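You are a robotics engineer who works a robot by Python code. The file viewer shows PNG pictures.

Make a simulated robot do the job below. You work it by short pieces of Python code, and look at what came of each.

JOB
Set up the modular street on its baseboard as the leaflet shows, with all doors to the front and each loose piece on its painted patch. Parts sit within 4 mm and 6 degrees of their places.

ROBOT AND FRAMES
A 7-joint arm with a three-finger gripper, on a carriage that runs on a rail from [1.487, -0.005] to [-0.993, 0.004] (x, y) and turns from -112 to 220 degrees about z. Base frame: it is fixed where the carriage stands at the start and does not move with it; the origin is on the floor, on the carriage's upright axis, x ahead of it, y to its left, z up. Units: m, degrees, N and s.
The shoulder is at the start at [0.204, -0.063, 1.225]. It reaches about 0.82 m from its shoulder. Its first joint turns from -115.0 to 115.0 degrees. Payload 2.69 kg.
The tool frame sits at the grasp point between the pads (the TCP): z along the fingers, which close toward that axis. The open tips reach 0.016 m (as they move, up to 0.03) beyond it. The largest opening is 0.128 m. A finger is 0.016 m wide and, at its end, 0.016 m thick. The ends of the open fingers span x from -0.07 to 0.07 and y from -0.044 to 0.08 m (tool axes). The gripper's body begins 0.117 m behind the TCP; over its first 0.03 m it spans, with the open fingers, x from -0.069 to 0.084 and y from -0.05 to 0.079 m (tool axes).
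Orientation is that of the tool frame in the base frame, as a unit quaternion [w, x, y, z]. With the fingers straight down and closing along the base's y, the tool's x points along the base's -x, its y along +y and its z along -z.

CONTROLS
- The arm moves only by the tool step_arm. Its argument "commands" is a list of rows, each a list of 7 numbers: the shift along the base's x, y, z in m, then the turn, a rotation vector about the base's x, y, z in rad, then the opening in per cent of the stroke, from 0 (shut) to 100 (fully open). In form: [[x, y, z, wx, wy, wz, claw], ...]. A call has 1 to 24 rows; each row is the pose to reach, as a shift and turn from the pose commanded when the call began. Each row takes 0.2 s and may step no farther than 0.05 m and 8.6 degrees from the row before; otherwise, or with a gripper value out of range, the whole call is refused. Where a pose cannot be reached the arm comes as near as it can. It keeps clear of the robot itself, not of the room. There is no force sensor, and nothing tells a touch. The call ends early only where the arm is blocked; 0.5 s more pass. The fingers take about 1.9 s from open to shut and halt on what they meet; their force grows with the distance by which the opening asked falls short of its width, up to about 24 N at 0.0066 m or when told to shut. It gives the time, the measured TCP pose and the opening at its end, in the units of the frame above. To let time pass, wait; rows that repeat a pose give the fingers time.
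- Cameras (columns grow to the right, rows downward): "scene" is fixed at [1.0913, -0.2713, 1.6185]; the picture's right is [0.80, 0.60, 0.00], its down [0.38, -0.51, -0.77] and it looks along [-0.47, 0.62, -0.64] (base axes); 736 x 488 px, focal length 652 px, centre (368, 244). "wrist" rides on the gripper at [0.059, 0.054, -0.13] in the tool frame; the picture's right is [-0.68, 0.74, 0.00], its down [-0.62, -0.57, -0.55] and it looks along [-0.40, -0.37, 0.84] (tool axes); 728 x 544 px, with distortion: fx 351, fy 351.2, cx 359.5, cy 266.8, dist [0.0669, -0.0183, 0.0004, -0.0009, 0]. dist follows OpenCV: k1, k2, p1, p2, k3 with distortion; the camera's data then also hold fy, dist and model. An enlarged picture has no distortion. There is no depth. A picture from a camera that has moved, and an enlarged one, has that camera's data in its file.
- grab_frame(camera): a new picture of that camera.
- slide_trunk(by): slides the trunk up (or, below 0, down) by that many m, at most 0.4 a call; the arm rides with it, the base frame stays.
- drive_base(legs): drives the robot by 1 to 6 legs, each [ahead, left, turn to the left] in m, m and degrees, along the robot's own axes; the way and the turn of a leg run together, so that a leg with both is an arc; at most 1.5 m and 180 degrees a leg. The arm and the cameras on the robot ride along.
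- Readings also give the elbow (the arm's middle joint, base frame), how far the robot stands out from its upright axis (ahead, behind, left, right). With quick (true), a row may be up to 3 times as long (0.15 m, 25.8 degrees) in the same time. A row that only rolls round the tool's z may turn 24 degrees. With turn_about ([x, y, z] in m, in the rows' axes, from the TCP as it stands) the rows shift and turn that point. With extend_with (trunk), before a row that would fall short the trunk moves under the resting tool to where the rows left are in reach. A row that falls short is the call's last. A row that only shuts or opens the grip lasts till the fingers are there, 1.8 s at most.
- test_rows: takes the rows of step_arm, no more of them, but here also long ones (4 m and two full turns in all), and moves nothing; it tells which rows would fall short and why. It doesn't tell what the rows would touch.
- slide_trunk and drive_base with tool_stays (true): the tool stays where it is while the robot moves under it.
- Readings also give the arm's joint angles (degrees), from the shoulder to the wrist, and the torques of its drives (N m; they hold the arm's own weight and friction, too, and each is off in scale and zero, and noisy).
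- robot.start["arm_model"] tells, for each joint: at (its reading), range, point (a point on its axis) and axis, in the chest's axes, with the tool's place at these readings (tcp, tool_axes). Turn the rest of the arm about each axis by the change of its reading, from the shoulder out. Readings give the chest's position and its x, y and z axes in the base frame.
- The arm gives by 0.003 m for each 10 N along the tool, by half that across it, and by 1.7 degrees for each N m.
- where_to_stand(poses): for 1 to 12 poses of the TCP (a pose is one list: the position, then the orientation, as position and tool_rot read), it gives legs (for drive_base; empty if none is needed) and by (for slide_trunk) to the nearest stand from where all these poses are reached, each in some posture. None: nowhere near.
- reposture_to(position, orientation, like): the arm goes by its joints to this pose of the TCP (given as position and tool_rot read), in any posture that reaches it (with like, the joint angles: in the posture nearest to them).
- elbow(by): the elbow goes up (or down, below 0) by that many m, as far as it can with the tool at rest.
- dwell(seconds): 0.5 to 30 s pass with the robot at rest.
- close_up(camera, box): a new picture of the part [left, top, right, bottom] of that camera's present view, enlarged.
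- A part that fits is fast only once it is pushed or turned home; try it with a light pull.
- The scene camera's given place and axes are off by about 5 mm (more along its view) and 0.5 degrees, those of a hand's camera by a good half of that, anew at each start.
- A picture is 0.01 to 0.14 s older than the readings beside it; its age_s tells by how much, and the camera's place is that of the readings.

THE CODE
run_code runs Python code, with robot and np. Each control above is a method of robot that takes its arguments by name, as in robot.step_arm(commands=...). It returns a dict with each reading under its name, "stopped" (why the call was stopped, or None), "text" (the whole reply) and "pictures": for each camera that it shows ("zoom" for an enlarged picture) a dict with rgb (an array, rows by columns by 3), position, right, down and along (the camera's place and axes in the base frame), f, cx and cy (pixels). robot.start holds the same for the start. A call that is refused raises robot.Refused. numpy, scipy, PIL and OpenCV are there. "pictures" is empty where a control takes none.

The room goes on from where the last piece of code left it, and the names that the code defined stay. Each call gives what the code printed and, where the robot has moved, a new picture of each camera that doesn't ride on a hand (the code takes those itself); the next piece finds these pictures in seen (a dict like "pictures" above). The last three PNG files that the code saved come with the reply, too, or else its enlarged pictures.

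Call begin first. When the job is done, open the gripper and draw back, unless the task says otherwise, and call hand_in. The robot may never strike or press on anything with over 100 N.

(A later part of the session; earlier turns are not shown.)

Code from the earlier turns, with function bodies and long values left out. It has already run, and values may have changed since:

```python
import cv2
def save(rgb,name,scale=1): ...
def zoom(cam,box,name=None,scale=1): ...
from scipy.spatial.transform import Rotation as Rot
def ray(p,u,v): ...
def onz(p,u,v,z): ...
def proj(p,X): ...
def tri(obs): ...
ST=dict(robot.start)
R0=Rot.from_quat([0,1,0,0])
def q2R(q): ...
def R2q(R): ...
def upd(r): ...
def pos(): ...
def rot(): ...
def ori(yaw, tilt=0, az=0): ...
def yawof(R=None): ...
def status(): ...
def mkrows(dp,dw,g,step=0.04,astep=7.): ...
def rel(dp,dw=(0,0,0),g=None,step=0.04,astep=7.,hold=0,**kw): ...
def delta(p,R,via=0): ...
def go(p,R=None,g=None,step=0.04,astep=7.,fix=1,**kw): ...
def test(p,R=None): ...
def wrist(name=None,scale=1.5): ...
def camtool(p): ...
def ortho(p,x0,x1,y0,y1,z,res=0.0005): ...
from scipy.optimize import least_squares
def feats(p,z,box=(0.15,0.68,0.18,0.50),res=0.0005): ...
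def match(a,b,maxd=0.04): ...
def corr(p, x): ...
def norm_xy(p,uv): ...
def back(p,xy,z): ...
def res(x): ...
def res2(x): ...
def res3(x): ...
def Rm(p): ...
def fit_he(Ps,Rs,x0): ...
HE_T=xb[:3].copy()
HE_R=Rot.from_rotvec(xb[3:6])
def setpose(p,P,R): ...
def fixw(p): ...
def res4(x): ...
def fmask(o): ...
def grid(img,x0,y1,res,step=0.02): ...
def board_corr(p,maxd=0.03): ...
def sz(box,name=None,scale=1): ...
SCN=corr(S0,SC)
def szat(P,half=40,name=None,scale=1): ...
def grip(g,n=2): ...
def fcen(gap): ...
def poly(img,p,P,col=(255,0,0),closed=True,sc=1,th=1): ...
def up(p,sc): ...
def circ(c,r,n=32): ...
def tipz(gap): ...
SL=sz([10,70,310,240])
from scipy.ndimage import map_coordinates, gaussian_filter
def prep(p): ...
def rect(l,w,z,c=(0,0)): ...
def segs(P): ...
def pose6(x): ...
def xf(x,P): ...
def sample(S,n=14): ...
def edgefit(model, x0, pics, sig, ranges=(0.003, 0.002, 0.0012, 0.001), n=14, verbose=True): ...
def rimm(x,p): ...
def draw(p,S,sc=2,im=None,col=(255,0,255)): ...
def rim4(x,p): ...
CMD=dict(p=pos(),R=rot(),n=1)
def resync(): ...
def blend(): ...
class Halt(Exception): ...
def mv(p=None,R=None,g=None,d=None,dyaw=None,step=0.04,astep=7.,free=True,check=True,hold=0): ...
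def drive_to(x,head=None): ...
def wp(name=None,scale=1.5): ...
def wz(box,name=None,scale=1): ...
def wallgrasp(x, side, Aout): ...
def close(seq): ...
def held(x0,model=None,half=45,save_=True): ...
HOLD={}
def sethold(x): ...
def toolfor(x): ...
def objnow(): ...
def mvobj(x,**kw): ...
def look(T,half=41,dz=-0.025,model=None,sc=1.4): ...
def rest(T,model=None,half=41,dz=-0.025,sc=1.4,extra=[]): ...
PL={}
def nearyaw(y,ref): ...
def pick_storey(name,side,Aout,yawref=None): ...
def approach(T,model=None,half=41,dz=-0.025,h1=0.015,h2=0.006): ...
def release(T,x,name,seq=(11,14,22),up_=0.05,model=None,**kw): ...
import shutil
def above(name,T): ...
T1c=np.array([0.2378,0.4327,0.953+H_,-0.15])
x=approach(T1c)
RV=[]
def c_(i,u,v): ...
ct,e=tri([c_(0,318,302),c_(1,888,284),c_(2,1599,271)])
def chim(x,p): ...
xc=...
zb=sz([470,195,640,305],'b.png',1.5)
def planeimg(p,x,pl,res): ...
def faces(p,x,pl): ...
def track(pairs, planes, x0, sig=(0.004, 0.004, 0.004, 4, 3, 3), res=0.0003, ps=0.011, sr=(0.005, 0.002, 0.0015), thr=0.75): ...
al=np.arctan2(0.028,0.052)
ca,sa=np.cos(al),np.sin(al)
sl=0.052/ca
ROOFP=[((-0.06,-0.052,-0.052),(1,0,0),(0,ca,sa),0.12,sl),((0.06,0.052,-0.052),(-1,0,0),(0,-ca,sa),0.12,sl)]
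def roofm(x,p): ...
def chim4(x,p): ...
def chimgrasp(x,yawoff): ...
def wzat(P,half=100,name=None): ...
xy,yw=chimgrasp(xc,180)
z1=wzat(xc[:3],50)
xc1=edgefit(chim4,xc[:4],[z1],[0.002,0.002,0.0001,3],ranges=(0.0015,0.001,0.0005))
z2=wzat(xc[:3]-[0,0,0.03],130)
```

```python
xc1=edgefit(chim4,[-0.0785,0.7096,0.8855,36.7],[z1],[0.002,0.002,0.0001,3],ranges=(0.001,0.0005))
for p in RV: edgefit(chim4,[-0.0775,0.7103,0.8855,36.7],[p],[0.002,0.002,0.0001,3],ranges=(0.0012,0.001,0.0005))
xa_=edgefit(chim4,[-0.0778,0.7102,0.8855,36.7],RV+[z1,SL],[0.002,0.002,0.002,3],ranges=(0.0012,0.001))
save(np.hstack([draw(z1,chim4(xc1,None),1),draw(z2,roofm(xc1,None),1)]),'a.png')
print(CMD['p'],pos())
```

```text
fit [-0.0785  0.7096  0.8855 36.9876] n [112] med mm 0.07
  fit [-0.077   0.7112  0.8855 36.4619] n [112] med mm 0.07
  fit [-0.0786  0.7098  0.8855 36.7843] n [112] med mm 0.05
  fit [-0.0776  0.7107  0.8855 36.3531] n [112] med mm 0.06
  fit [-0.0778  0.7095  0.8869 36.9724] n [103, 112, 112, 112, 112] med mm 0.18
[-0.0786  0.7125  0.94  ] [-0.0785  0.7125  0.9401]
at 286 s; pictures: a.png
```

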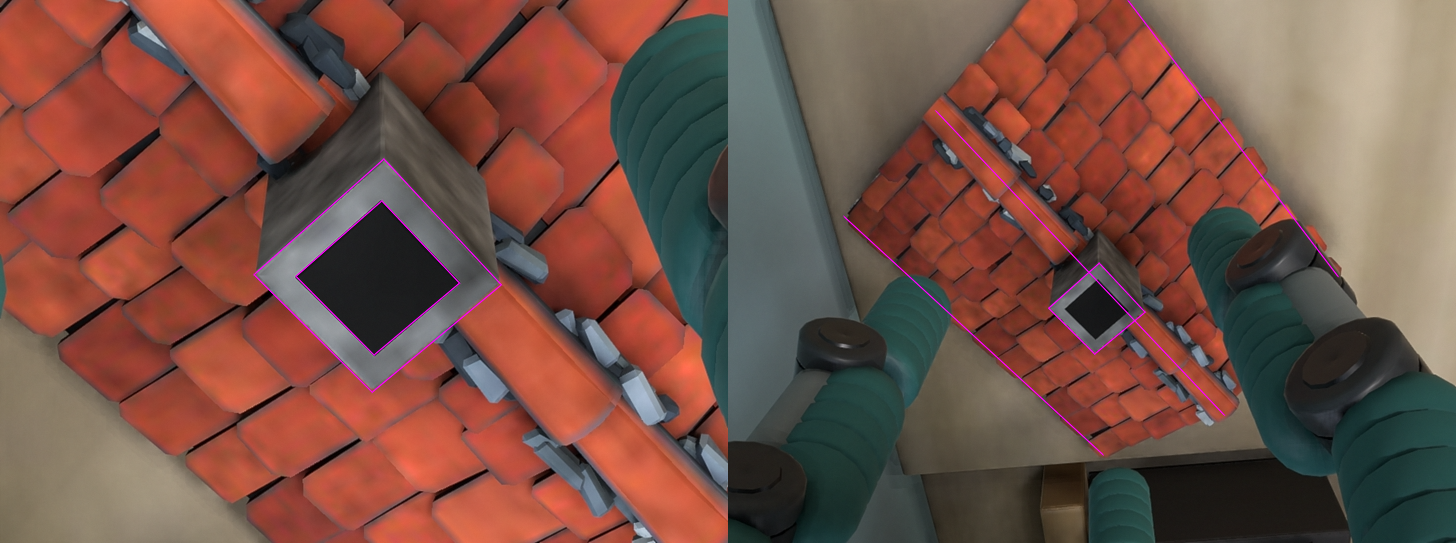

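```python
ZC=0.8868
xref=edgefit(chim4,[-0.0779,0.7093,ZC,36.8],[z1],[0.002,0.002,0.00001,3],ranges=(0.001,0.0005))
REF=[(z2,xref)]
xg=np.array([-0.0778,0.7096,ZC,36.8]); xy,yw=chimgrasp(xg,180)
mv([xy[0],xy[1],0.925],ori(yw),g=28)
mv([xy[0],xy[1],0.8975],step=0.008); status()
close([22,19,16,10])
mv(d=[0,0,0.03],step=0.006); status()
def rtrack(x0,planes=None,half=130,dz=-0.03,model=None):
    z=wzat(np.array(x0[:3])+[0,0,dz],half)
    x=track([(r,xr,z) for r,xr in REF],planes or ROOFP,x0)
    save(draw(z,(model or roofm)(x,None),1),'a.png',1.2); return x
xh=rtrack([xg[0],xg[1],ZC+0.03,xg[3],0,0])
```

```text
fit [-0.0779  0.7095  0.8868 36.9951] n [111] med mm 0.06
t 288.3 pos [-0.0789  0.7116  0.8974] yaw -143.4 z [ 0.0013  0.0025 -1.    ] gap 0.0359 q [12.4, -16.8, 74.9, 49.8, -17.7, 64.6, -140.0] elb [-0.0643, 0.4995, 1.2826] base [-0.0782, 0.0035, 89.6] stop None
gaps [0.0271, 0.0249, 0.0216, 0.0208]
t 291.9 pos [-0.0798  0.7106  0.9274] yaw -143.4 z [ 0.0013  0.0025 -1.    ] gap 0.0208 q [12.7, -17.2, 70.5, 51.8, -18.6, 67.4, -140.9] elb [-0.0657, 0.4939, 1.3019] base [-0.0782, 0.0035, 89.6] stop None
  track [-0.0789  0.7092  0.9164 36.7668 -0.0501 -0.0087] n [119] med mm 0.03
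at 292 s; pictures: scene, a.png
```

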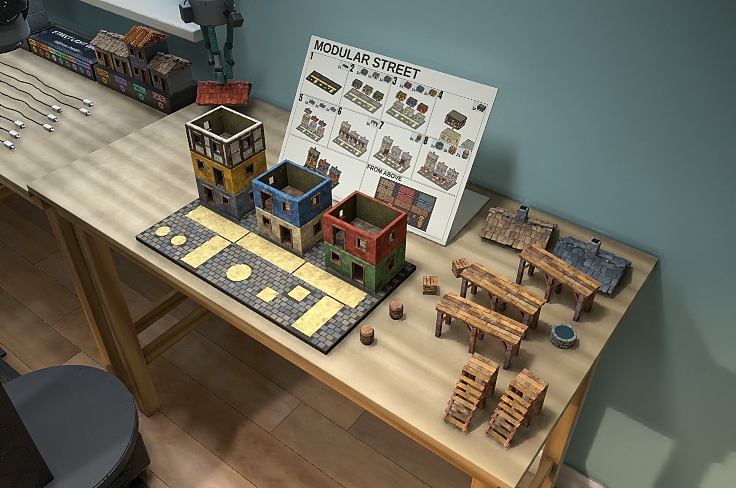

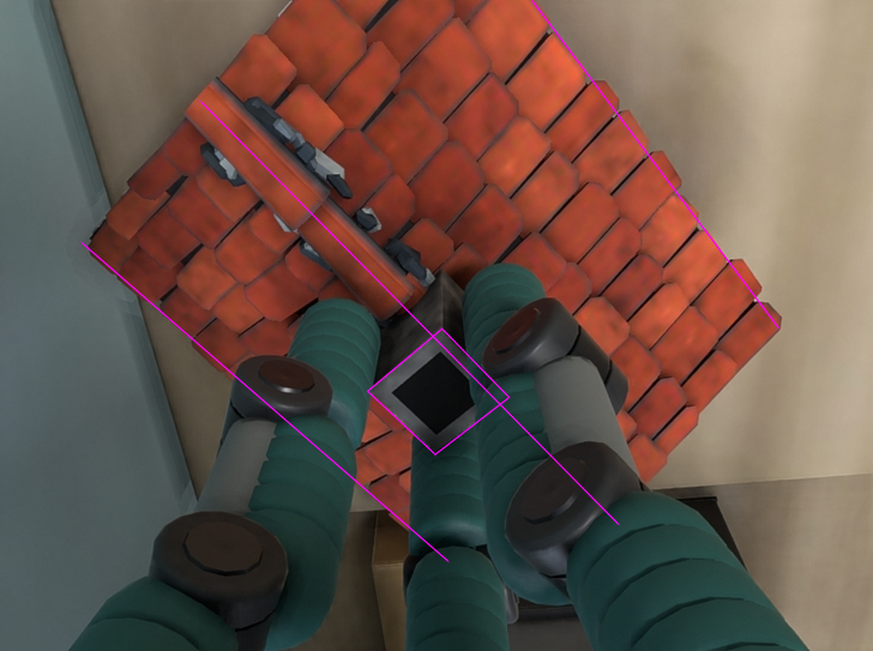

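```python
def toolof(p):
    R=Rot.from_matrix(Rm(p))*HE_R.inv(); return p['position']-R.apply(HE_T),R
def sethold_cam(x,p):
    P,Rt=toolof(p); t,R=pose6(x); HOLD['t']=Rt.inv().apply(t-P); HOLD['R']=Rt.inv()*R
LASTZ=[None]
def rtrack(x0=None,planes=None,half=130,dz=-0.03,model=None,name='a.png',hold=True):
    x0=objnow() if x0 is None else x0
    z=wzat(np.array(x0[:3])+[0,0,dz],half); LASTZ[0]=z
    x=track([(r,xr,z) for r,xr in REF],planes or ROOFP,x0)
    if hold: sethold_cam(x,z); print('  in tool',(HOLD['t']*1000).round(1),np.degrees((HOLD['R']*R0).as_rotvec()).round(1))
    if name: save(draw(z,(model or roofm)(x,None),1),name,1.2)
    return x
xh=rtrack(xh,name=None)
mvobj([-0.06,0.64,0.98,30],step=0.02)
mvobj([0.0,0.50,1.11,0],step=0.025,astep=5)
drive_to(0.12)
TR2=np.array([0.4025,0.4321,0.953+0.063,-0.25])
mvobj([0.2,0.44,1.11,0],step=0.025)
mvobj([TR2[0],TR2[1],1.11,TR2[3]],step=0.025); status()
mvobj([TR2[0],TR2[1],TR2[2]+0.015,TR2[3]],step=0.015); status()
def roofbase(x,p): return segs(xf(x,rect(0.11,0.09,-0.063)))[:2]
def rlook(T,below):
    x=rtrack(name=None); print('  err mm',((x[:3]-T[:3])*1000).round(1),'yaw %.1f'%(x[3]-T[3]),'tilt',x[4:].round(1))
    zc=szat([T[0],T[1],T[2]-0.055],45)
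    xs=edgefit(chim4,x[:4],[zc],[0.002,0.002,0.0005,0.3],ranges=(0.0012,0.0008))
    im=draw(zc,roofm(x,None)+roofbase(x,None)); im=draw(zc,rim4(PL[below],None),im=im,col=(255,255,0)); save(im,'a.png',0.8); save(zc['rgb'],'b.png',1.4); return x
x=rlook(TR2,'blue')
```

```text
track [-0.0789  0.7092  0.9164 36.7662 -0.0598 -0.0052] n [118] med mm 0.03
  in tool [ 0.   1.8 11.5] [ -0.3   0.3 179.9]
t 297.7 pos [0.196  0.501  1.1216] yaw -180.0 z [ 0.002  0.004 -1.   ] gap 0.0208 q [33.5, -35.3, 13.4, 112.8, -17.0, 62.7, -105.3] elb [0.2013, 0.2887, 1.5102] base [0.1169, -0.0009, 89.9] stop None
t 301.1 pos [0.4031 0.4337 1.1229] yaw 179.4 z [ 0.006  0.008 -1.   ] gap 0.0208 q [55.6, -27.4, 15.8, 108.9, -17.5, 64.3, -135.5] elb [0.2986, 0.2442, 1.5047] base [0.117, -0.0009, 89.9] stop None
t 302.7 pos [0.4024 0.4331 1.0417] yaw 179.5 z [ 0.002  0.002 -1.   ] gap 0.0208 q [56.1, -28.1, 25.2, 116.7, -11.5, 44.0, -129.1] elb [0.3214, 0.2809, 1.4854] base [0.1171, -0.0009, 89.8] stop None
  track [ 0.4024  0.4317  1.0306 -0.2732 -0.0233  0.0494] n [118] med mm 0.03
  in tool [ 0.   1.7 11.5] [ -0.3   0.4 179.8]
  err mm [-0.1 -0.4 14.6] yaw -0.0 tilt [-0.  0.]
  fit [ 0.4032  0.4319  1.0306 -0.2891] n [47] med mm 0.08
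at 303 s; pictures: scene, a.png, b.png
```

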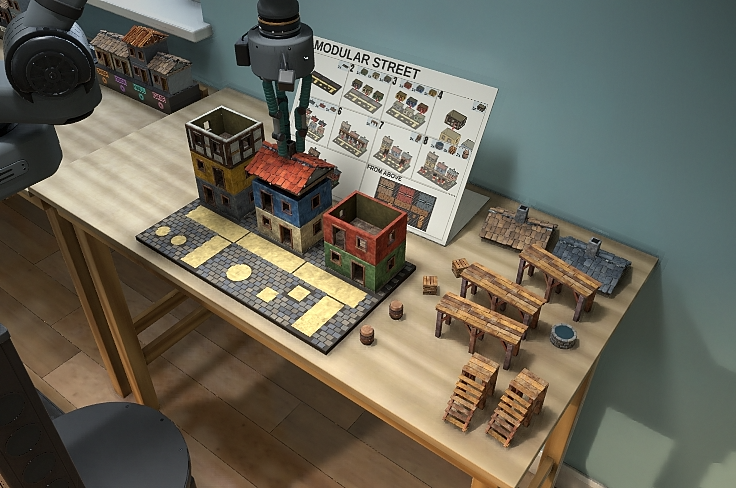

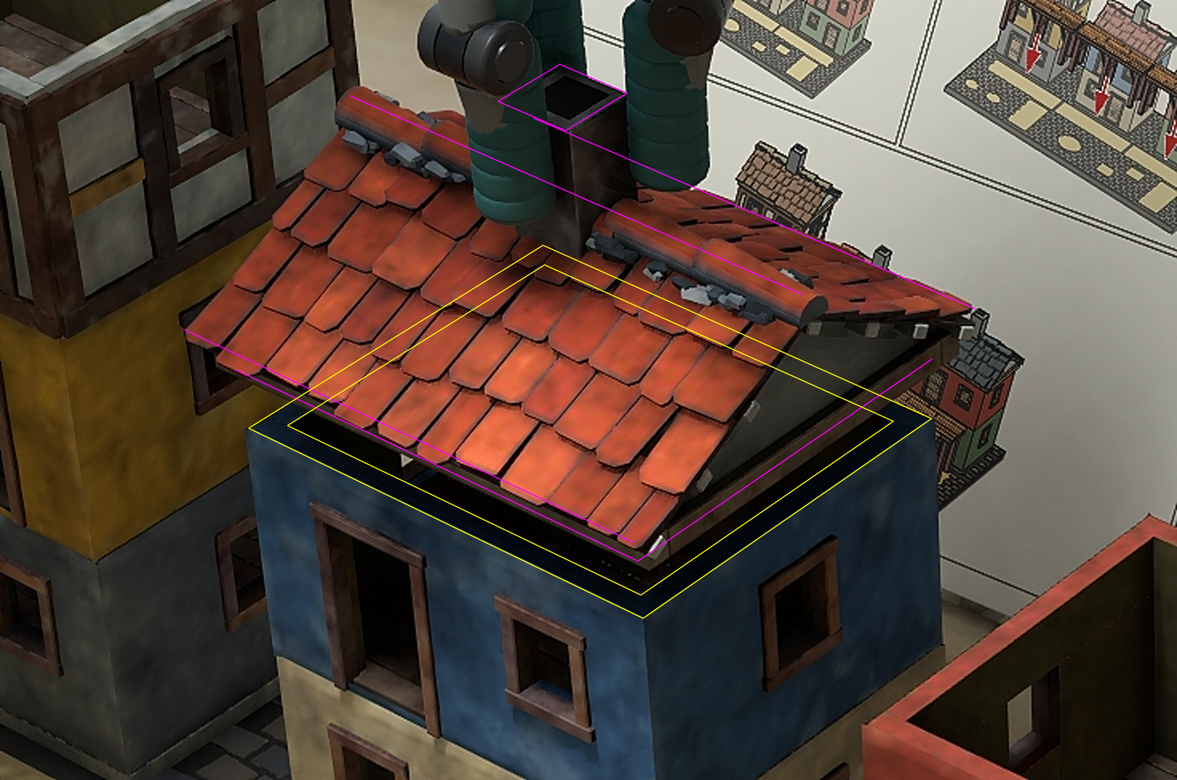

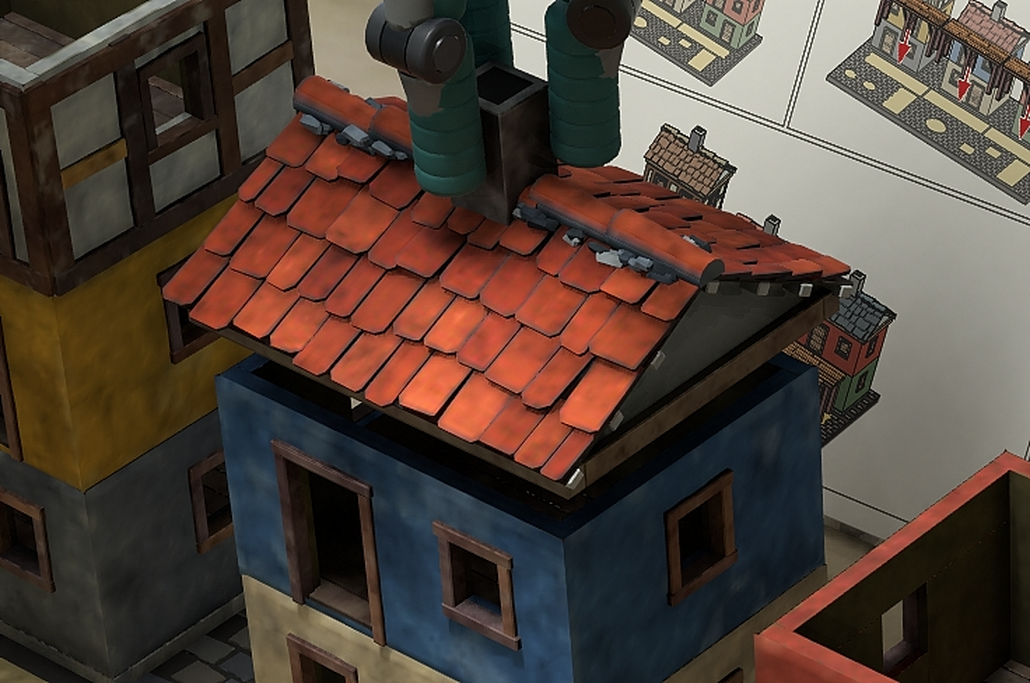

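```python
mvobj([TR2[0]-0.0003,TR2[1],TR2[2]+0.005,TR2[3]],step=0.004)
mv(d=[0,0,-0.0053],step=0.0015,free=False); status()
x=rlook(TR2,'blue')
```

```text
t 304.6 pos [0.4022 0.4348 1.0273] yaw 179.5 z [ 0.002  0.002 -1.   ] gap 0.0208 q [56.0, -28.2, 27.4, 117.6, -10.5, 40.4, -127.9] elb [0.3245, 0.2911, 1.4781] base [0.117, -0.0009, 89.8] stop None
  track [ 0.402   0.4328  1.016  -0.2637 -0.1066  0.0922] n [119] med mm 0.03
  in tool [-0.   1.6 11.5] [ -0.2   0.4 179.7]
  err mm [-0.5  0.7 -0. ] yaw -0.0 tilt [-0.1  0.1]
  fit [ 0.4026  0.4322  1.0159 -0.2788] n [49] med mm 0.08
at 305 s; pictures: scene, a.png, b.png
```

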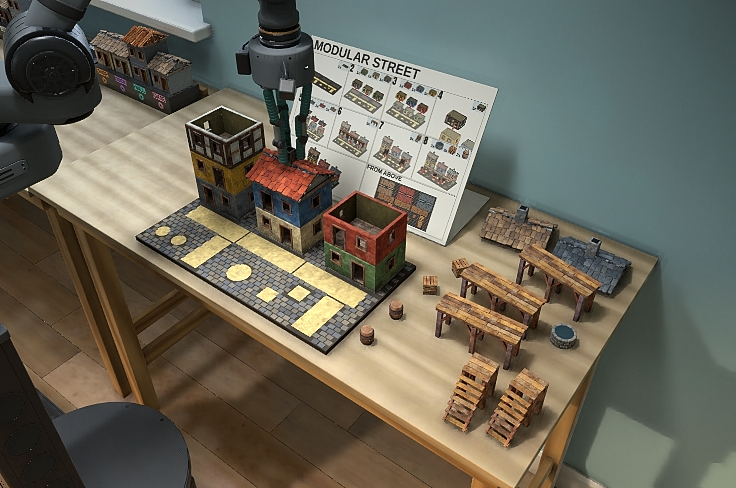

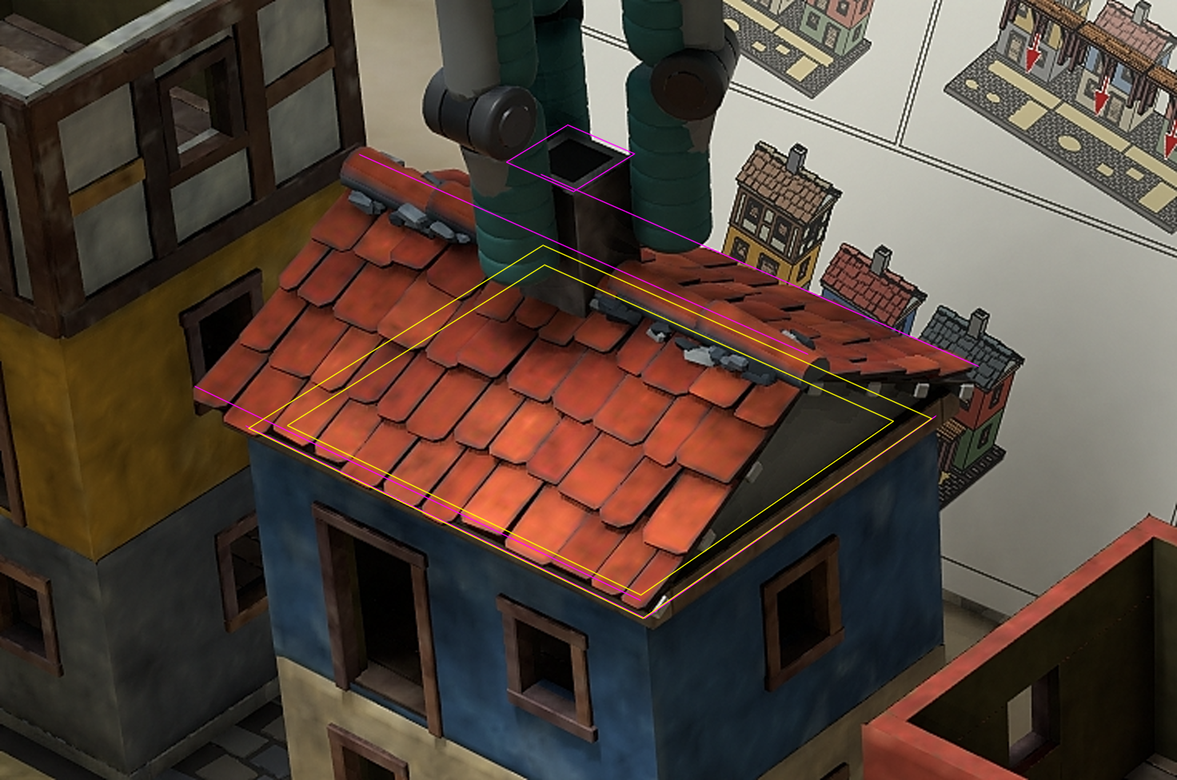

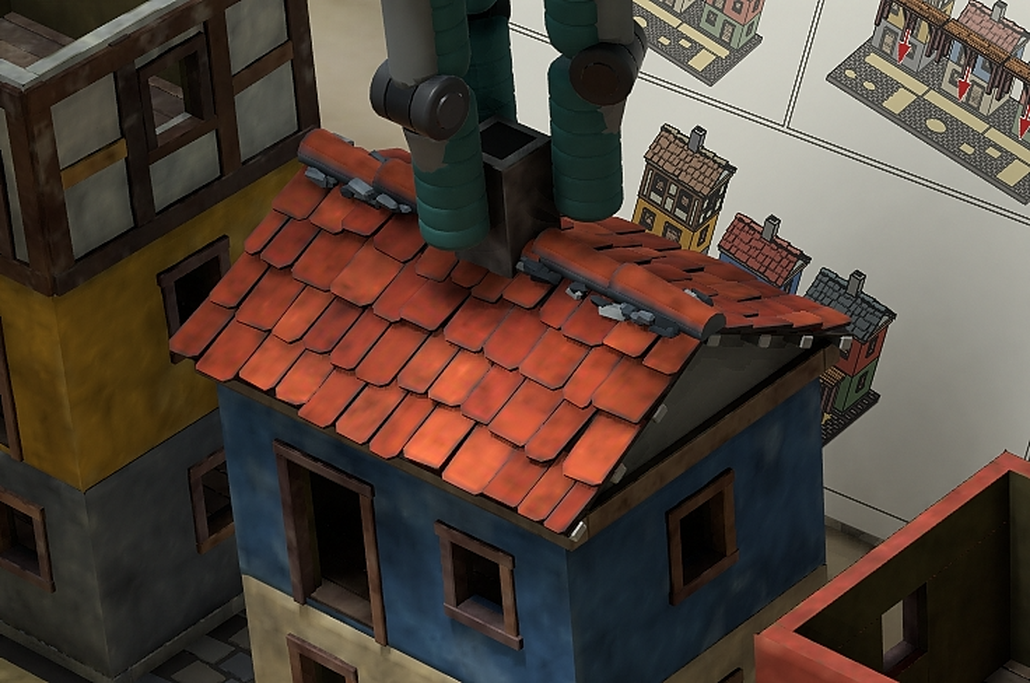

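```python
close([18,22,35])
mv(d=[0,0,0.045],step=0.012,g=35); grip(60)
def roofrest(T,name):
    z1=wzat(T[:3],50); zc=szat([T[0],T[1],T[2]-0.055],45)
    x=edgefit(chim4,T,[z1,zc],[0.002,0.002,0.002,2],ranges=(0.0013,0.001,0.0007))
    x6=rtrack(list(x)+[0,0],name=None,hold=False)
    print('  err mm',((x[:3]-T[:3])*1000).round(1),'yaw %.1f'%(x[3]-T[3]),'tilt',x6[4:].round(1)); PL[name]=x
    save(np.hstack([draw(z1,chim4(x,None),1),np.pad(draw(zc,chim4(x,None),1),((0,56),(0,0),(0,0)))]),'a.png')
roofrest(TR2,'roofred')
for n,uv,z in [('brown',(524,209),ZC),('slate',(596,241),ZC),('well',(564,331),0.84),('crateA',(431,279),0.845),('crateB',(461,262),0.845),('barrel1',(396,305),0.85),('barrel2',(367,331),0.85),('wk1',(483,317),0.89),('wk2',(502,284),0.89),('wk3',(560,267),0.89),('st1',(481,368),0.89),('st2',(531,383),0.89)]:
    print(n,onz(SCN,*uv,z))
```

```text
gaps [0.0233, 0.0285, 0.0442]
  fit [ 0.4014  0.4335  1.0144 -0.6732] n [111, 112] med mm 0.11
  track [ 0.4018  0.4332  1.0159 -0.5784 -0.1464  0.1098] n [266] med mm 0.04
  err mm [-1.1  1.4 -1.6] yaw -0.4 tilt [-0.1  0.1]
Traceback (most recent call last):
  File "code50", line 10, in <module>
    roofrest(TR2,'roofred')
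    ~~~~~~~~^^^^^^^^^^^^^^^
  File "code50", line 9, in roofrest
    save(np.hstack([draw(z1,chim4(x,None),1),np.pad(draw(zc,chim4(x,None),1),((0,56),(0,0),(0,0)))]),'a.png')
         ~~~~~~~~~^^^^^^^^^^^^^^^^^^^^^^^^^^^^^^^^^^^^^^^^^^^^^^^^^^^^^^^^^^^^^^^^^^^^^^^^^^^^^^^^^^
ValueError: all the input array dimensions except for the concatenation axis must match exactly, but along dimension 0, the array at index 0 has size 543 and the array at index 1 has size 544
at 309 s; pictures: scene, 523_zoom.png, 524_zoom.png, 526_zoom.png
```

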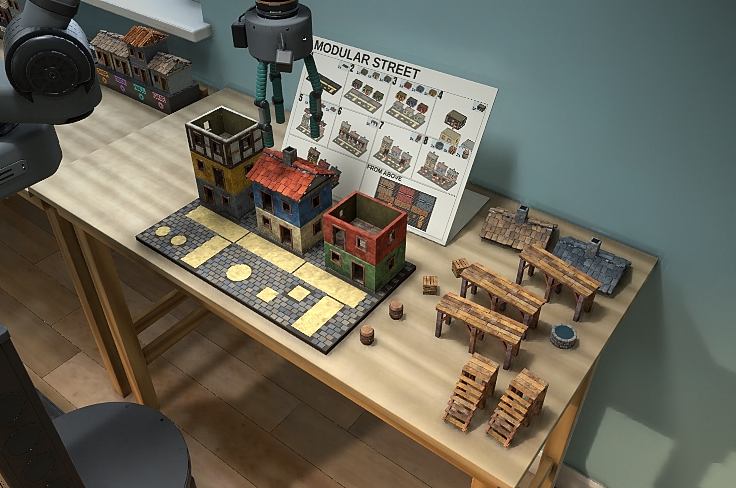

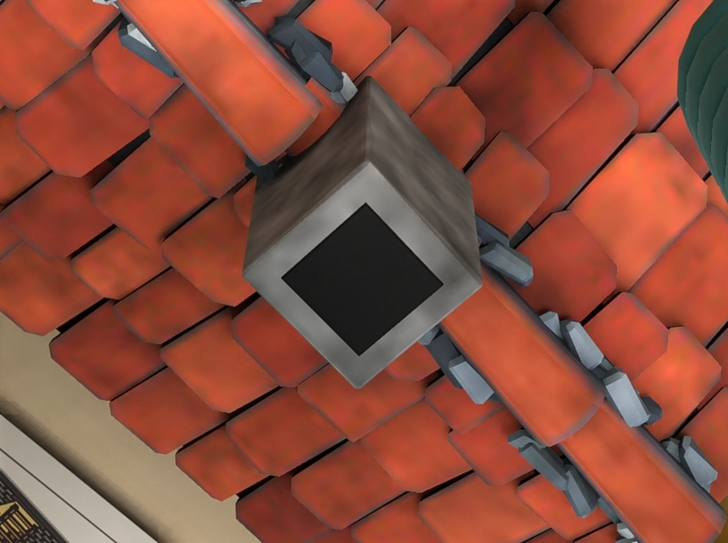

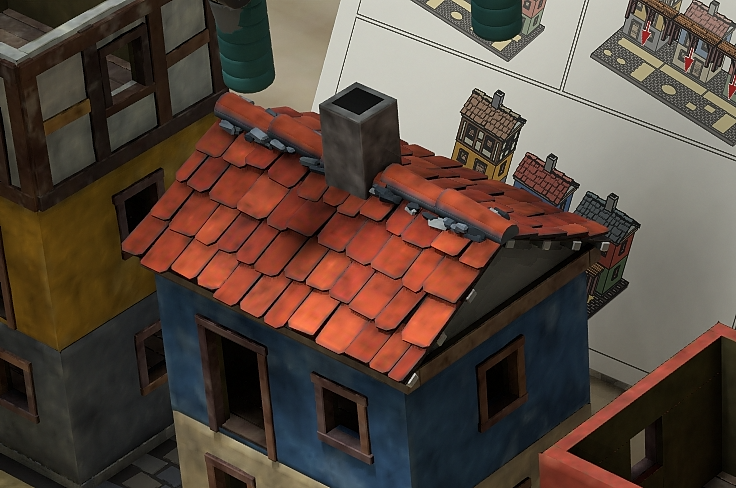

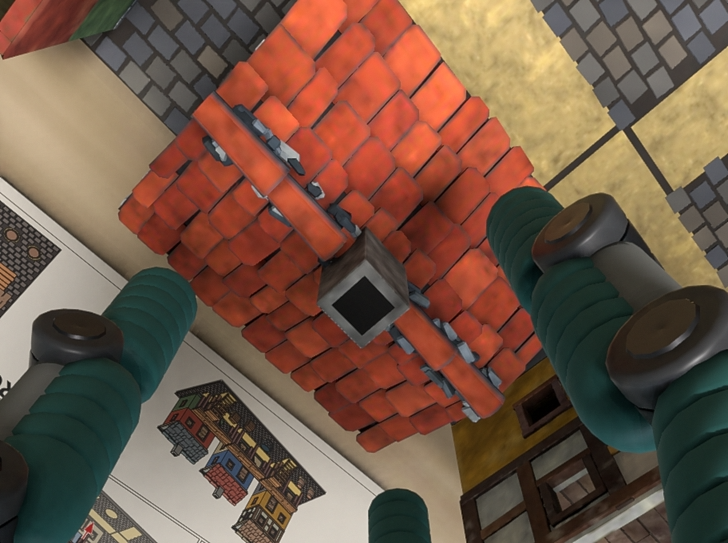

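```python
def side(*ims):
    h=max(i.shape[0] for i in ims); return np.hstack([np.pad(np.asarray(i).astype(np.uint8),((0,h-i.shape[0]),(0,0),(0,0))) for i in ims])
def roofrest(T,name):
    z1=wzat(T[:3],50); zc=szat([T[0],T[1],T[2]-0.055],45)
    x=edgefit(chim4,T,[z1,zc],[0.002,0.002,0.002,2],ranges=(0.0013,0.001,0.0007))
    x6=rtrack(list(x)+[0,0],name=None,hold=False)
    print('  err mm',((x[:3]-T[:3])*1000).round(1),'yaw %.1f'%(x[3]-T[3]),'tilt',x6[4:].round(1)); PL[name]=x
    save(side(draw(z1,chim4(x,None),1),draw(zc,chim4(x,None),1)),'a.png')
RP={}
for n,uv,z in [('brown',(524,209),ZC),('slate',(596,241),ZC),('well',(564,331),0.84),('crateA',(431,279),0.845),('crateB',(461,262),0.845),('barrel1',(396,305),0.85),('barrel2',(367,331),0.85),('wk1',(483,317),0.885),('wk2',(502,284),0.885),('wk3',(560,267),0.885),('st1',(481,368),0.885),('st2',(531,383),0.885)]:
    RP[n]=onz(SCN,*uv,z); print(n,RP[n])
SR=[sz([400,190,660,362]),sz([400,300,660,472])]
mv(d=[0,0,0.03]); mv([0.45,0.42,1.10],ori(130),g=100)
drive_to(0.5)
RS=[]
for P,y in [([0.80,0.33,1.03],130),([0.80,0.50,1.03],130),([0.80,0.48,1.03],40),([0.80,0.50,1.03],-50)]:
    mv(P,ori(y)); status(); RS.append(wp())
save(np.vstack([side(RS[0]['rgb'],RS[1]['rgb']),side(RS[2]['rgb'],RS[3]['rgb'])]),'a.png')
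```

```text
brown [0.7425 0.6915 0.8868]
slate [0.8856 0.6826 0.8868]
well [0.9185 0.4948 0.84  ]
crateA [0.6858 0.4646 0.845 ]
crateB [0.7043 0.5346 0.845 ]
barrel1 [0.6765 0.3721 0.85  ]
barrel2 [0.6731 0.2973 0.85  ]
wk1 [0.8171 0.4023 0.885 ]
wk2 [0.8054 0.4862 0.885 ]
wk3 [0.8633 0.5823 0.885 ]
st1 [0.8639 0.3125 0.885 ]
st2 [0.9324 0.3311 0.885 ]
t 314.4 pos [0.8381 0.4193 1.1005] yaw 130.1 z [-0.0027 -0.001  -1.    ] gap 0.1275 q [53.1, -15.7, 20.4, 107.6, -16.3, 60.9, -94.3] elb [0.7089, 0.2584, 1.4933] base [0.5025, -0.0002, 89.7] stop None
t 315.5 pos [0.7987 0.3297 1.0292] yaw 130.1 z [-0.001   0.0027 -1.    ] gap 0.1281 q [57.8, -17.2, 16.5, 138.0, -7.2, 29.5, -88.8] elb [0.7146, 0.2308, 1.5055] base [0.5028, -0.0002, 89.7] stop None
t 316.9 pos [0.798 0.5   1.03 ] yaw 129.9 z [-0.0052 -0.0064 -1.    ] gap 0.1276 q [44.1, -15.1, 35.0, 101.4, -13.5, 51.3, -82.9] elb [0.7084, 0.3415, 1.4536] base [0.5028, -0.0002, 89.7] stop None
t 320.2 pos [0.7996 0.48   1.0297] yaw 39.9 z [ 0.0002 -0.0063 -1.    ] gap 0.1284 q [33.3, 1.9, 31.9, 107.6, -12.8, 47.5, 2.5] elb [0.6992, 0.3379, 1.4637] base [0.5028, -0.0002, 89.7] stop None
t 323.7 pos [0.7996 0.4995 1.03  ] yaw -50.1 z [-0.0045 -0.0001 -1.    ] gap 0.1284 q [19.8, 19.3, 35.1, 100.9, -13.3, 51.4, 86.9] elb [0.6823, 0.3575, 1.4551] base [0.5028, -0.0002, 89.7] stop None
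at 324 s; pictures: scene, a.png
```

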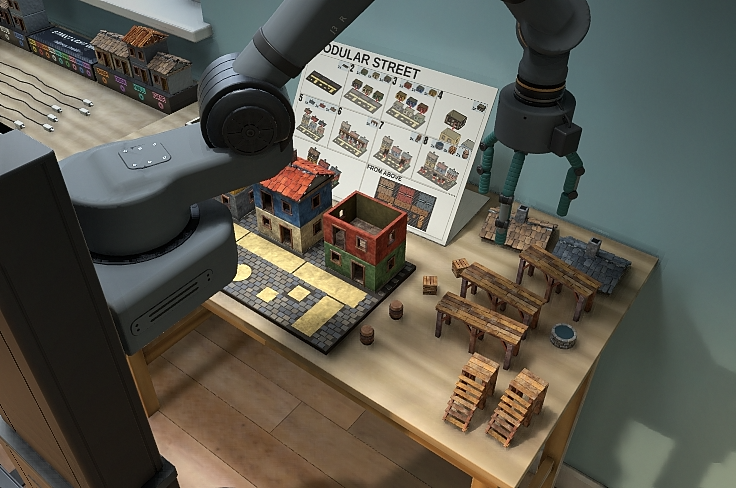

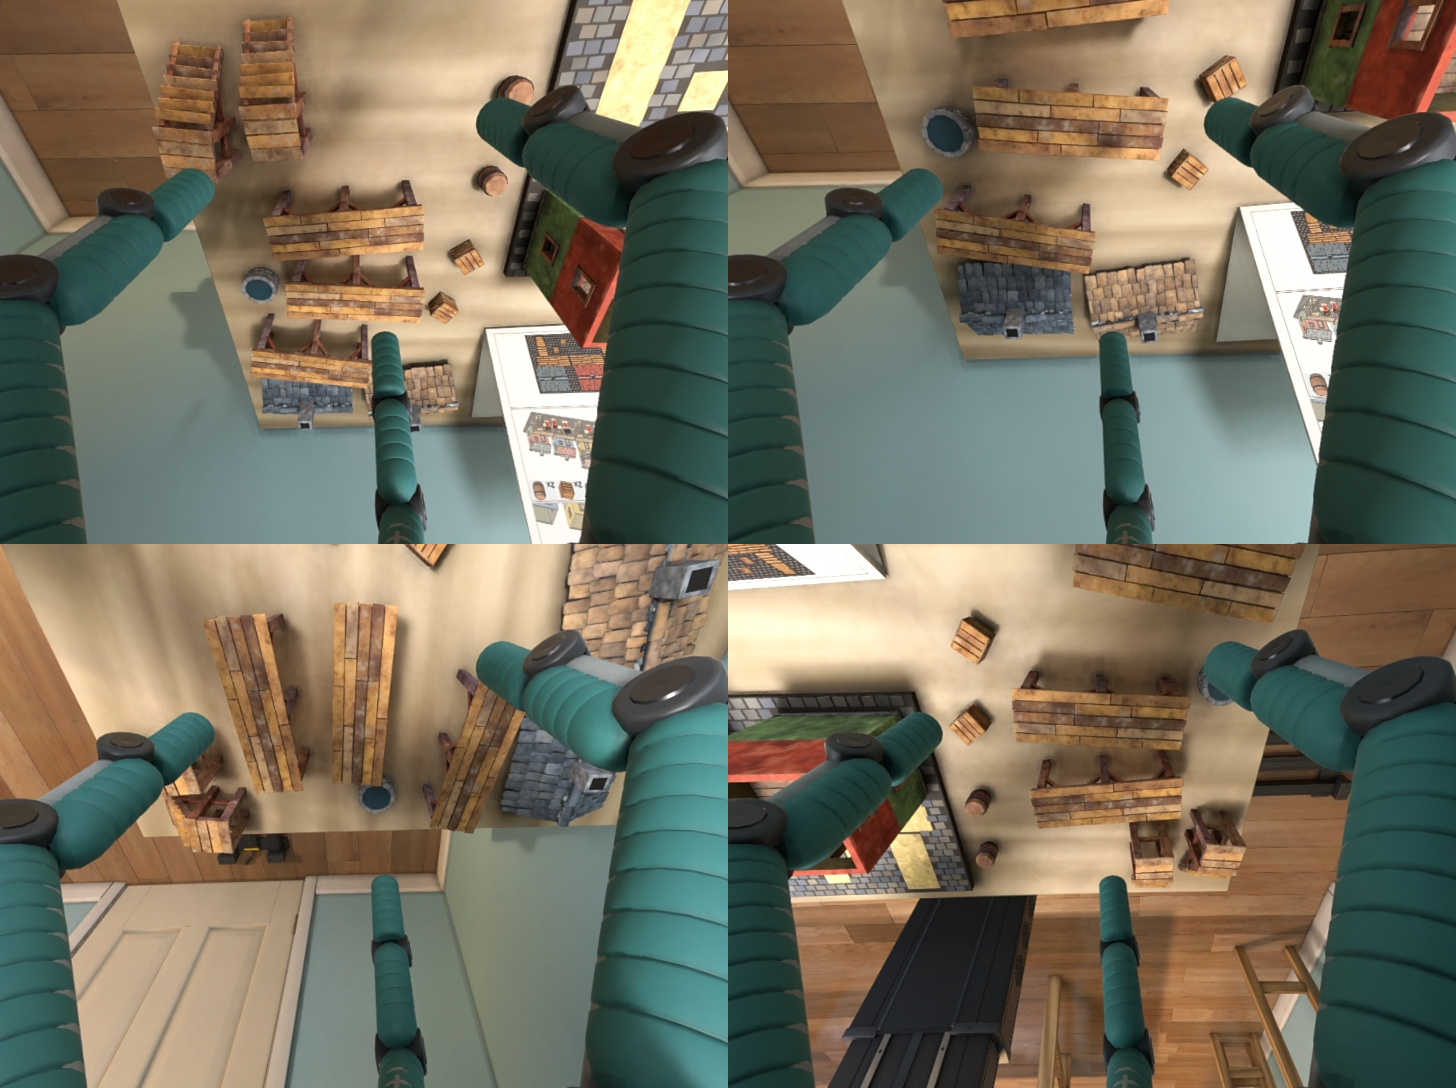

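```python
mv([0.70,0.50,1.03],ori(60)); mv([0.60,0.45,1.06],ori(150))
drive_to(0.70)
mv([0.76,0.60,0.98],ori(185),g=50)
def findchim(P,yaw,pics):
    best=None
    for dx in(-0.002,0,0.002):
        for dy in(-0.002,0,0.002):
            x=edgefit(chim4,[P[0]+dx,P[1]+dy,ZC,yaw],pics,[0.002,0.002,0.00001,4],ranges=(0.0012,0.0008),n=6,verbose=False)
            sc=0
            for p in pics:
                A,D=sample(chim4(x,p),10); uv=proj(p,A); t=proj(p,A+D*0.001)-uv; t/=np.linalg.norm(t,axis=1)[:,None]; nr=np.c_[-t[:,1],t[:,0]]
                g=p['sm'].mean(2); a=uv+2*nr; b=uv-2*nr
                sc+=np.abs(map_coordinates(g,[a[:,1],a[:,0]],order=1)-map_coordinates(g,[b[:,1],b[:,0]],order=1)).mean()
            if best is None or sc>best[0]: best=(sc,x)
    return edgefit(chim4,best[1],pics,[0.002,0.002,0.00001,4],ranges=(0.0007,0.0005))
def hover_roof(name,yaw0):
    global REF
    xs=findchim(RP[name],yaw0,[zb]); xy,yw=chimgrasp(xs,180)
    mv([xy[0],xy[1],0.94],ori(yw),g=50); status()
    z1=wzat(xs[:3],50); xr=findchim(xs,xs[3],[z1]); z2=wzat(xr[:3]-[0,0,0.03],130); REF=[(z2,xr)]
    save(side(draw(z1,chim4(xr,None),1),draw(z2,roofm(xr,None),1)),'a.png'); return xs,xr
xs,xr=hover_roof('brown',8)
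```

```text
t 332.4 pos [0.7939 0.4482 1.0597] yaw 150.0 z [ 0.001   0.0039 -1.    ] gap 0.1284 q [30.8, -28.2, 12.1, 133.2, -10.6, 40.1, -73.1] elb [0.7838, 0.2856, 1.5116] base [0.6954, -0.0017, 89.6] stop None
  fit [0.7396 0.6943 0.8868 6.2893] n [112] med mm 0.09
t 335.2 pos [0.7391 0.6945 0.9394] yaw -173.7 z [ 0.0024 -0.0079 -1.    ] gap 0.0634 q [14.7, -15.1, 65.9, 58.6, -18.0, 65.6, -114.0] elb [0.7387, 0.4851, 1.3246] base [0.6958, -0.0017, 89.6] stop None
  fit [0.7389 0.6944 0.8868 7.6424] n [112] med mm 0.07
at 335 s; pictures: scene, a.png
```

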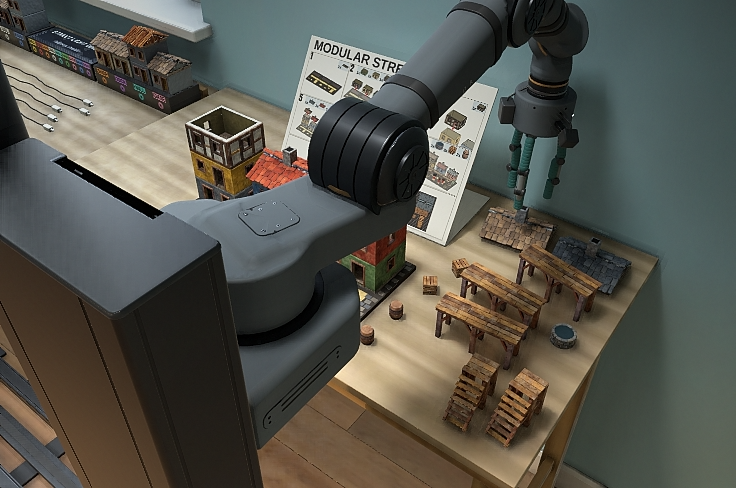

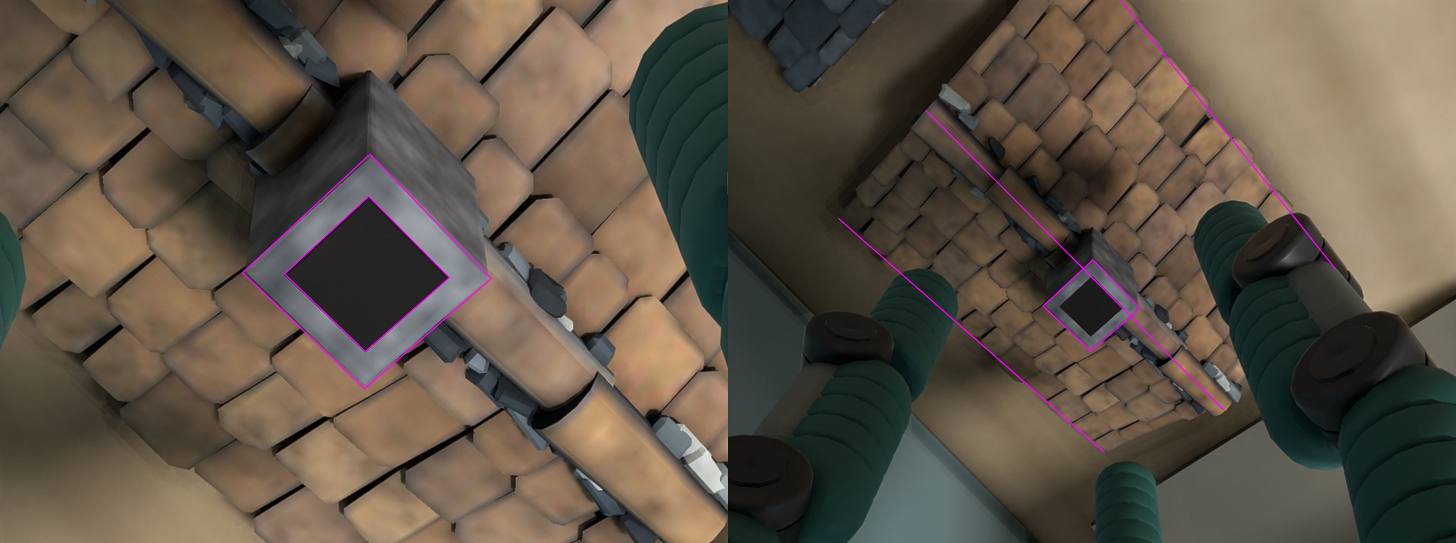

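```python
def pick_roof(xs,xr):
    xg=np.r_[0.7*xr[:3]+0.3*xs[:3],xr[3]]; xy,yw=chimgrasp(xg,180)
    mv([xy[0],xy[1],0.925],ori(yw),g=28)
    mv([xy[0],xy[1],0.8975],step=0.008); status()
    close([22,19,16,10])
    if not 0.018<ST['finger_gap']<0.024: raise Halt('gap')
    mv(d=[0,0,0.03],step=0.006); status()
    return rtrack([xg[0],xg[1],ZC+0.03,xg[3],0,0])
xh=pick_roof(xs,xr)
```

```text
t 337.3 pos [0.7385 0.6966 0.8982] yaw -172.3 z [-0.002  -0.0001 -1.    ] gap 0.0356 q [14.6, -14.9, 71.6, 56.9, -16.1, 60.3, -114.0] elb [0.7384, 0.4896, 1.2967] base [0.6959, -0.0017, 89.6] stop None
gaps [0.0277, 0.0248, 0.0222, 0.0207]
t 341.4 pos [0.738  0.6974 0.9283] yaw -172.3 z [-0.0021  0.0019 -1.    ] gap 0.0243 q [14.7, -15.1, 67.4, 58.4, -17.1, 63.4, -114.8] elb [0.7401, 0.4869, 1.3153] base [0.6959, -0.0017, 89.6] stop None
  track [ 0.7372  0.6943  0.9164 16.9082 -0.1405 -0.0964] n [103] med mm 0.04
  in tool [-1.5  2.9 12.1] [  0.2   0.3 170.7]
at 341 s; pictures: scene, a.png
```

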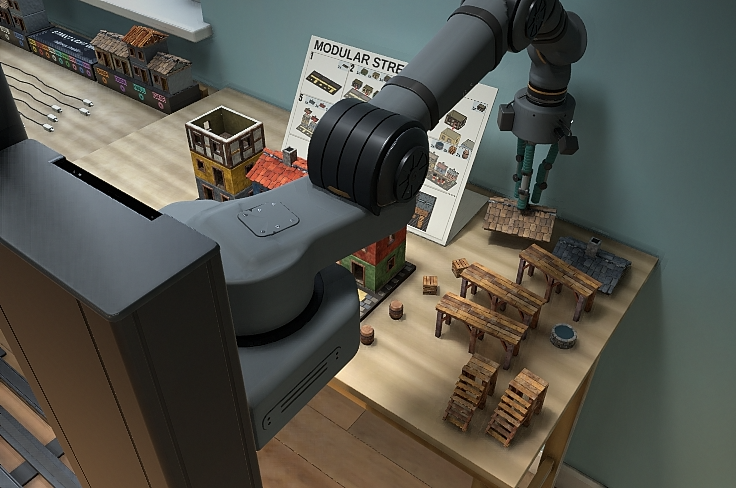

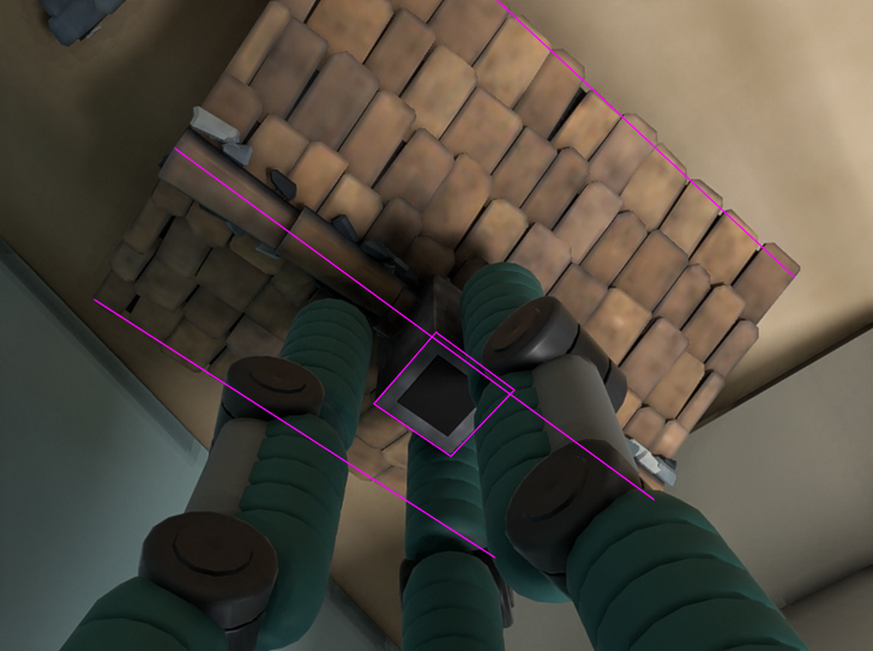

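```python
mv(d=[0,0,-0.022],step=0.006)
for i in range(3):
    x=rtrack(name=None); print(ST['finger_gap']); upd(robot.dwell(seconds=2))
x=rtrack(); print(ST['finger_gap'])
```

```text
track [ 0.7377  0.694   0.8946 16.9318 -0.0737 -0.1237] n [102] med mm 0.04
  in tool [-1.5  2.9 12.1] [  0.3   0.3 170.7]
0.0243
  track [ 0.7375  0.6937  0.8948 16.9431 -0.0905 -0.1071] n [102] med mm 0.04
  in tool [-1.5  2.8 12.1] [  0.3   0.3 170.7]
0.0243
  track [ 0.7375  0.6937  0.8948 16.9947 -0.1072 -0.0946] n [100] med mm 0.04
  in tool [-1.5  2.8 12.1] [  0.3   0.3 170.6]
0.0243
  track [ 0.7376  0.6937  0.8948 17.0483 -0.0987 -0.0701] n [100] med mm 0.04
  in tool [-1.5  2.8 12.1] [  0.2   0.3 170.5]
0.0243
at 348 s; pictures: scene, a.png
```

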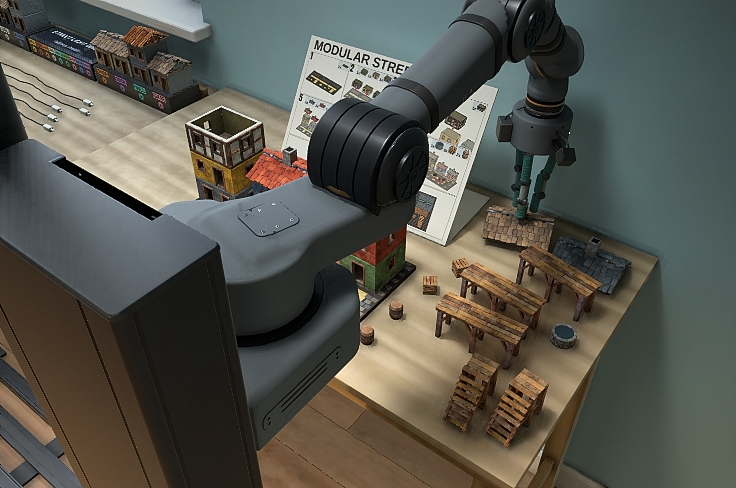

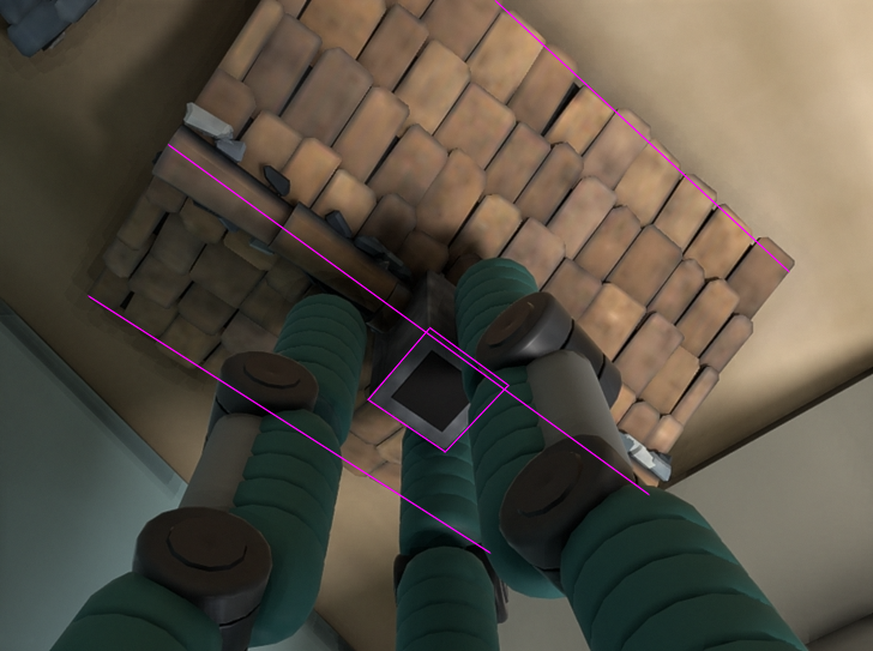

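```python
mv(d=[0,0,0.08],step=0.015)
mvobj([0.78,0.60,1.02,5],step=0.02)
mvobj([0.84,0.43,1.125,0],step=0.025)
x=rtrack(name=None)
drive_to(0.06)
x=rtrack(name=None)
TR1=np.array([0.2380,0.4330,1.011+0.063,-0.3])
mvobj([TR1[0],TR1[1],1.12,TR1[3]],step=0.02); status()
mvobj([TR1[0],TR1[1],TR1[2]+0.015,TR1[3]],step=0.01); status()
x=rlook(TR1,'timber')
```

```text
track [ 0.8386  0.4301  1.1248  0.3197 -0.1678  0.0705] n [102] med mm 0.04
  in tool [-1.5  2.8 12.1] [  0.1   0.3 170.3]
t 357.5 pos [0.2165 0.435  1.1372] yaw 170.4 z [ 0.0003  0.004  -1.    ] gap 0.0243 q [35.6, -24.5, 1.6, 124.3, -17.1, 63.1, -109.0] elb [0.1706, 0.228, 1.5243] base [0.071, -0.0028, 89.6] stop None
  track [0.2145 0.4324 1.1255 0.1382 0.0577 0.1026] n [103] med mm 0.04
  in tool [-1.4  2.7 12.2] [ -0.1   0.4 170.2]
t 359.0 pos [0.2383 0.4354 1.131 ] yaw 169.9 z [ 0.0042  0.0016 -1.    ] gap 0.0243 q [38.0, -23.5, 3.8, 123.0, -17.0, 62.1, -111.7] elb [0.1799, 0.238, 1.5207] base [0.0691, 0.0012, 89.2] stop None
t 360.1 pos [0.2387 0.4366 1.1   ] yaw 169.8 z [ 0.0042  0.0016 -1.    ] gap 0.0243 q [38.1, -23.3, 7.1, 127.3, -14.3, 52.9, -109.0] elb [0.1889, 0.2486, 1.5209] base [0.0691, 0.0012, 89.2] stop None
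  track [ 0.2368  0.4336  1.0884 -0.276  -0.2104 -0.2103] n [105] med mm 0.04
  in tool [-1.4  2.7 12.2] [ -0.    0.5 170.1]
  err mm [-1.2  0.6 14.4] yaw 0.0 tilt [-0.2 -0.2]
  fit [ 0.2371  0.4333  1.0883 -0.2923] n [34] med mm 0.06
at 360 s; pictures: scene, a.png, b.png
```

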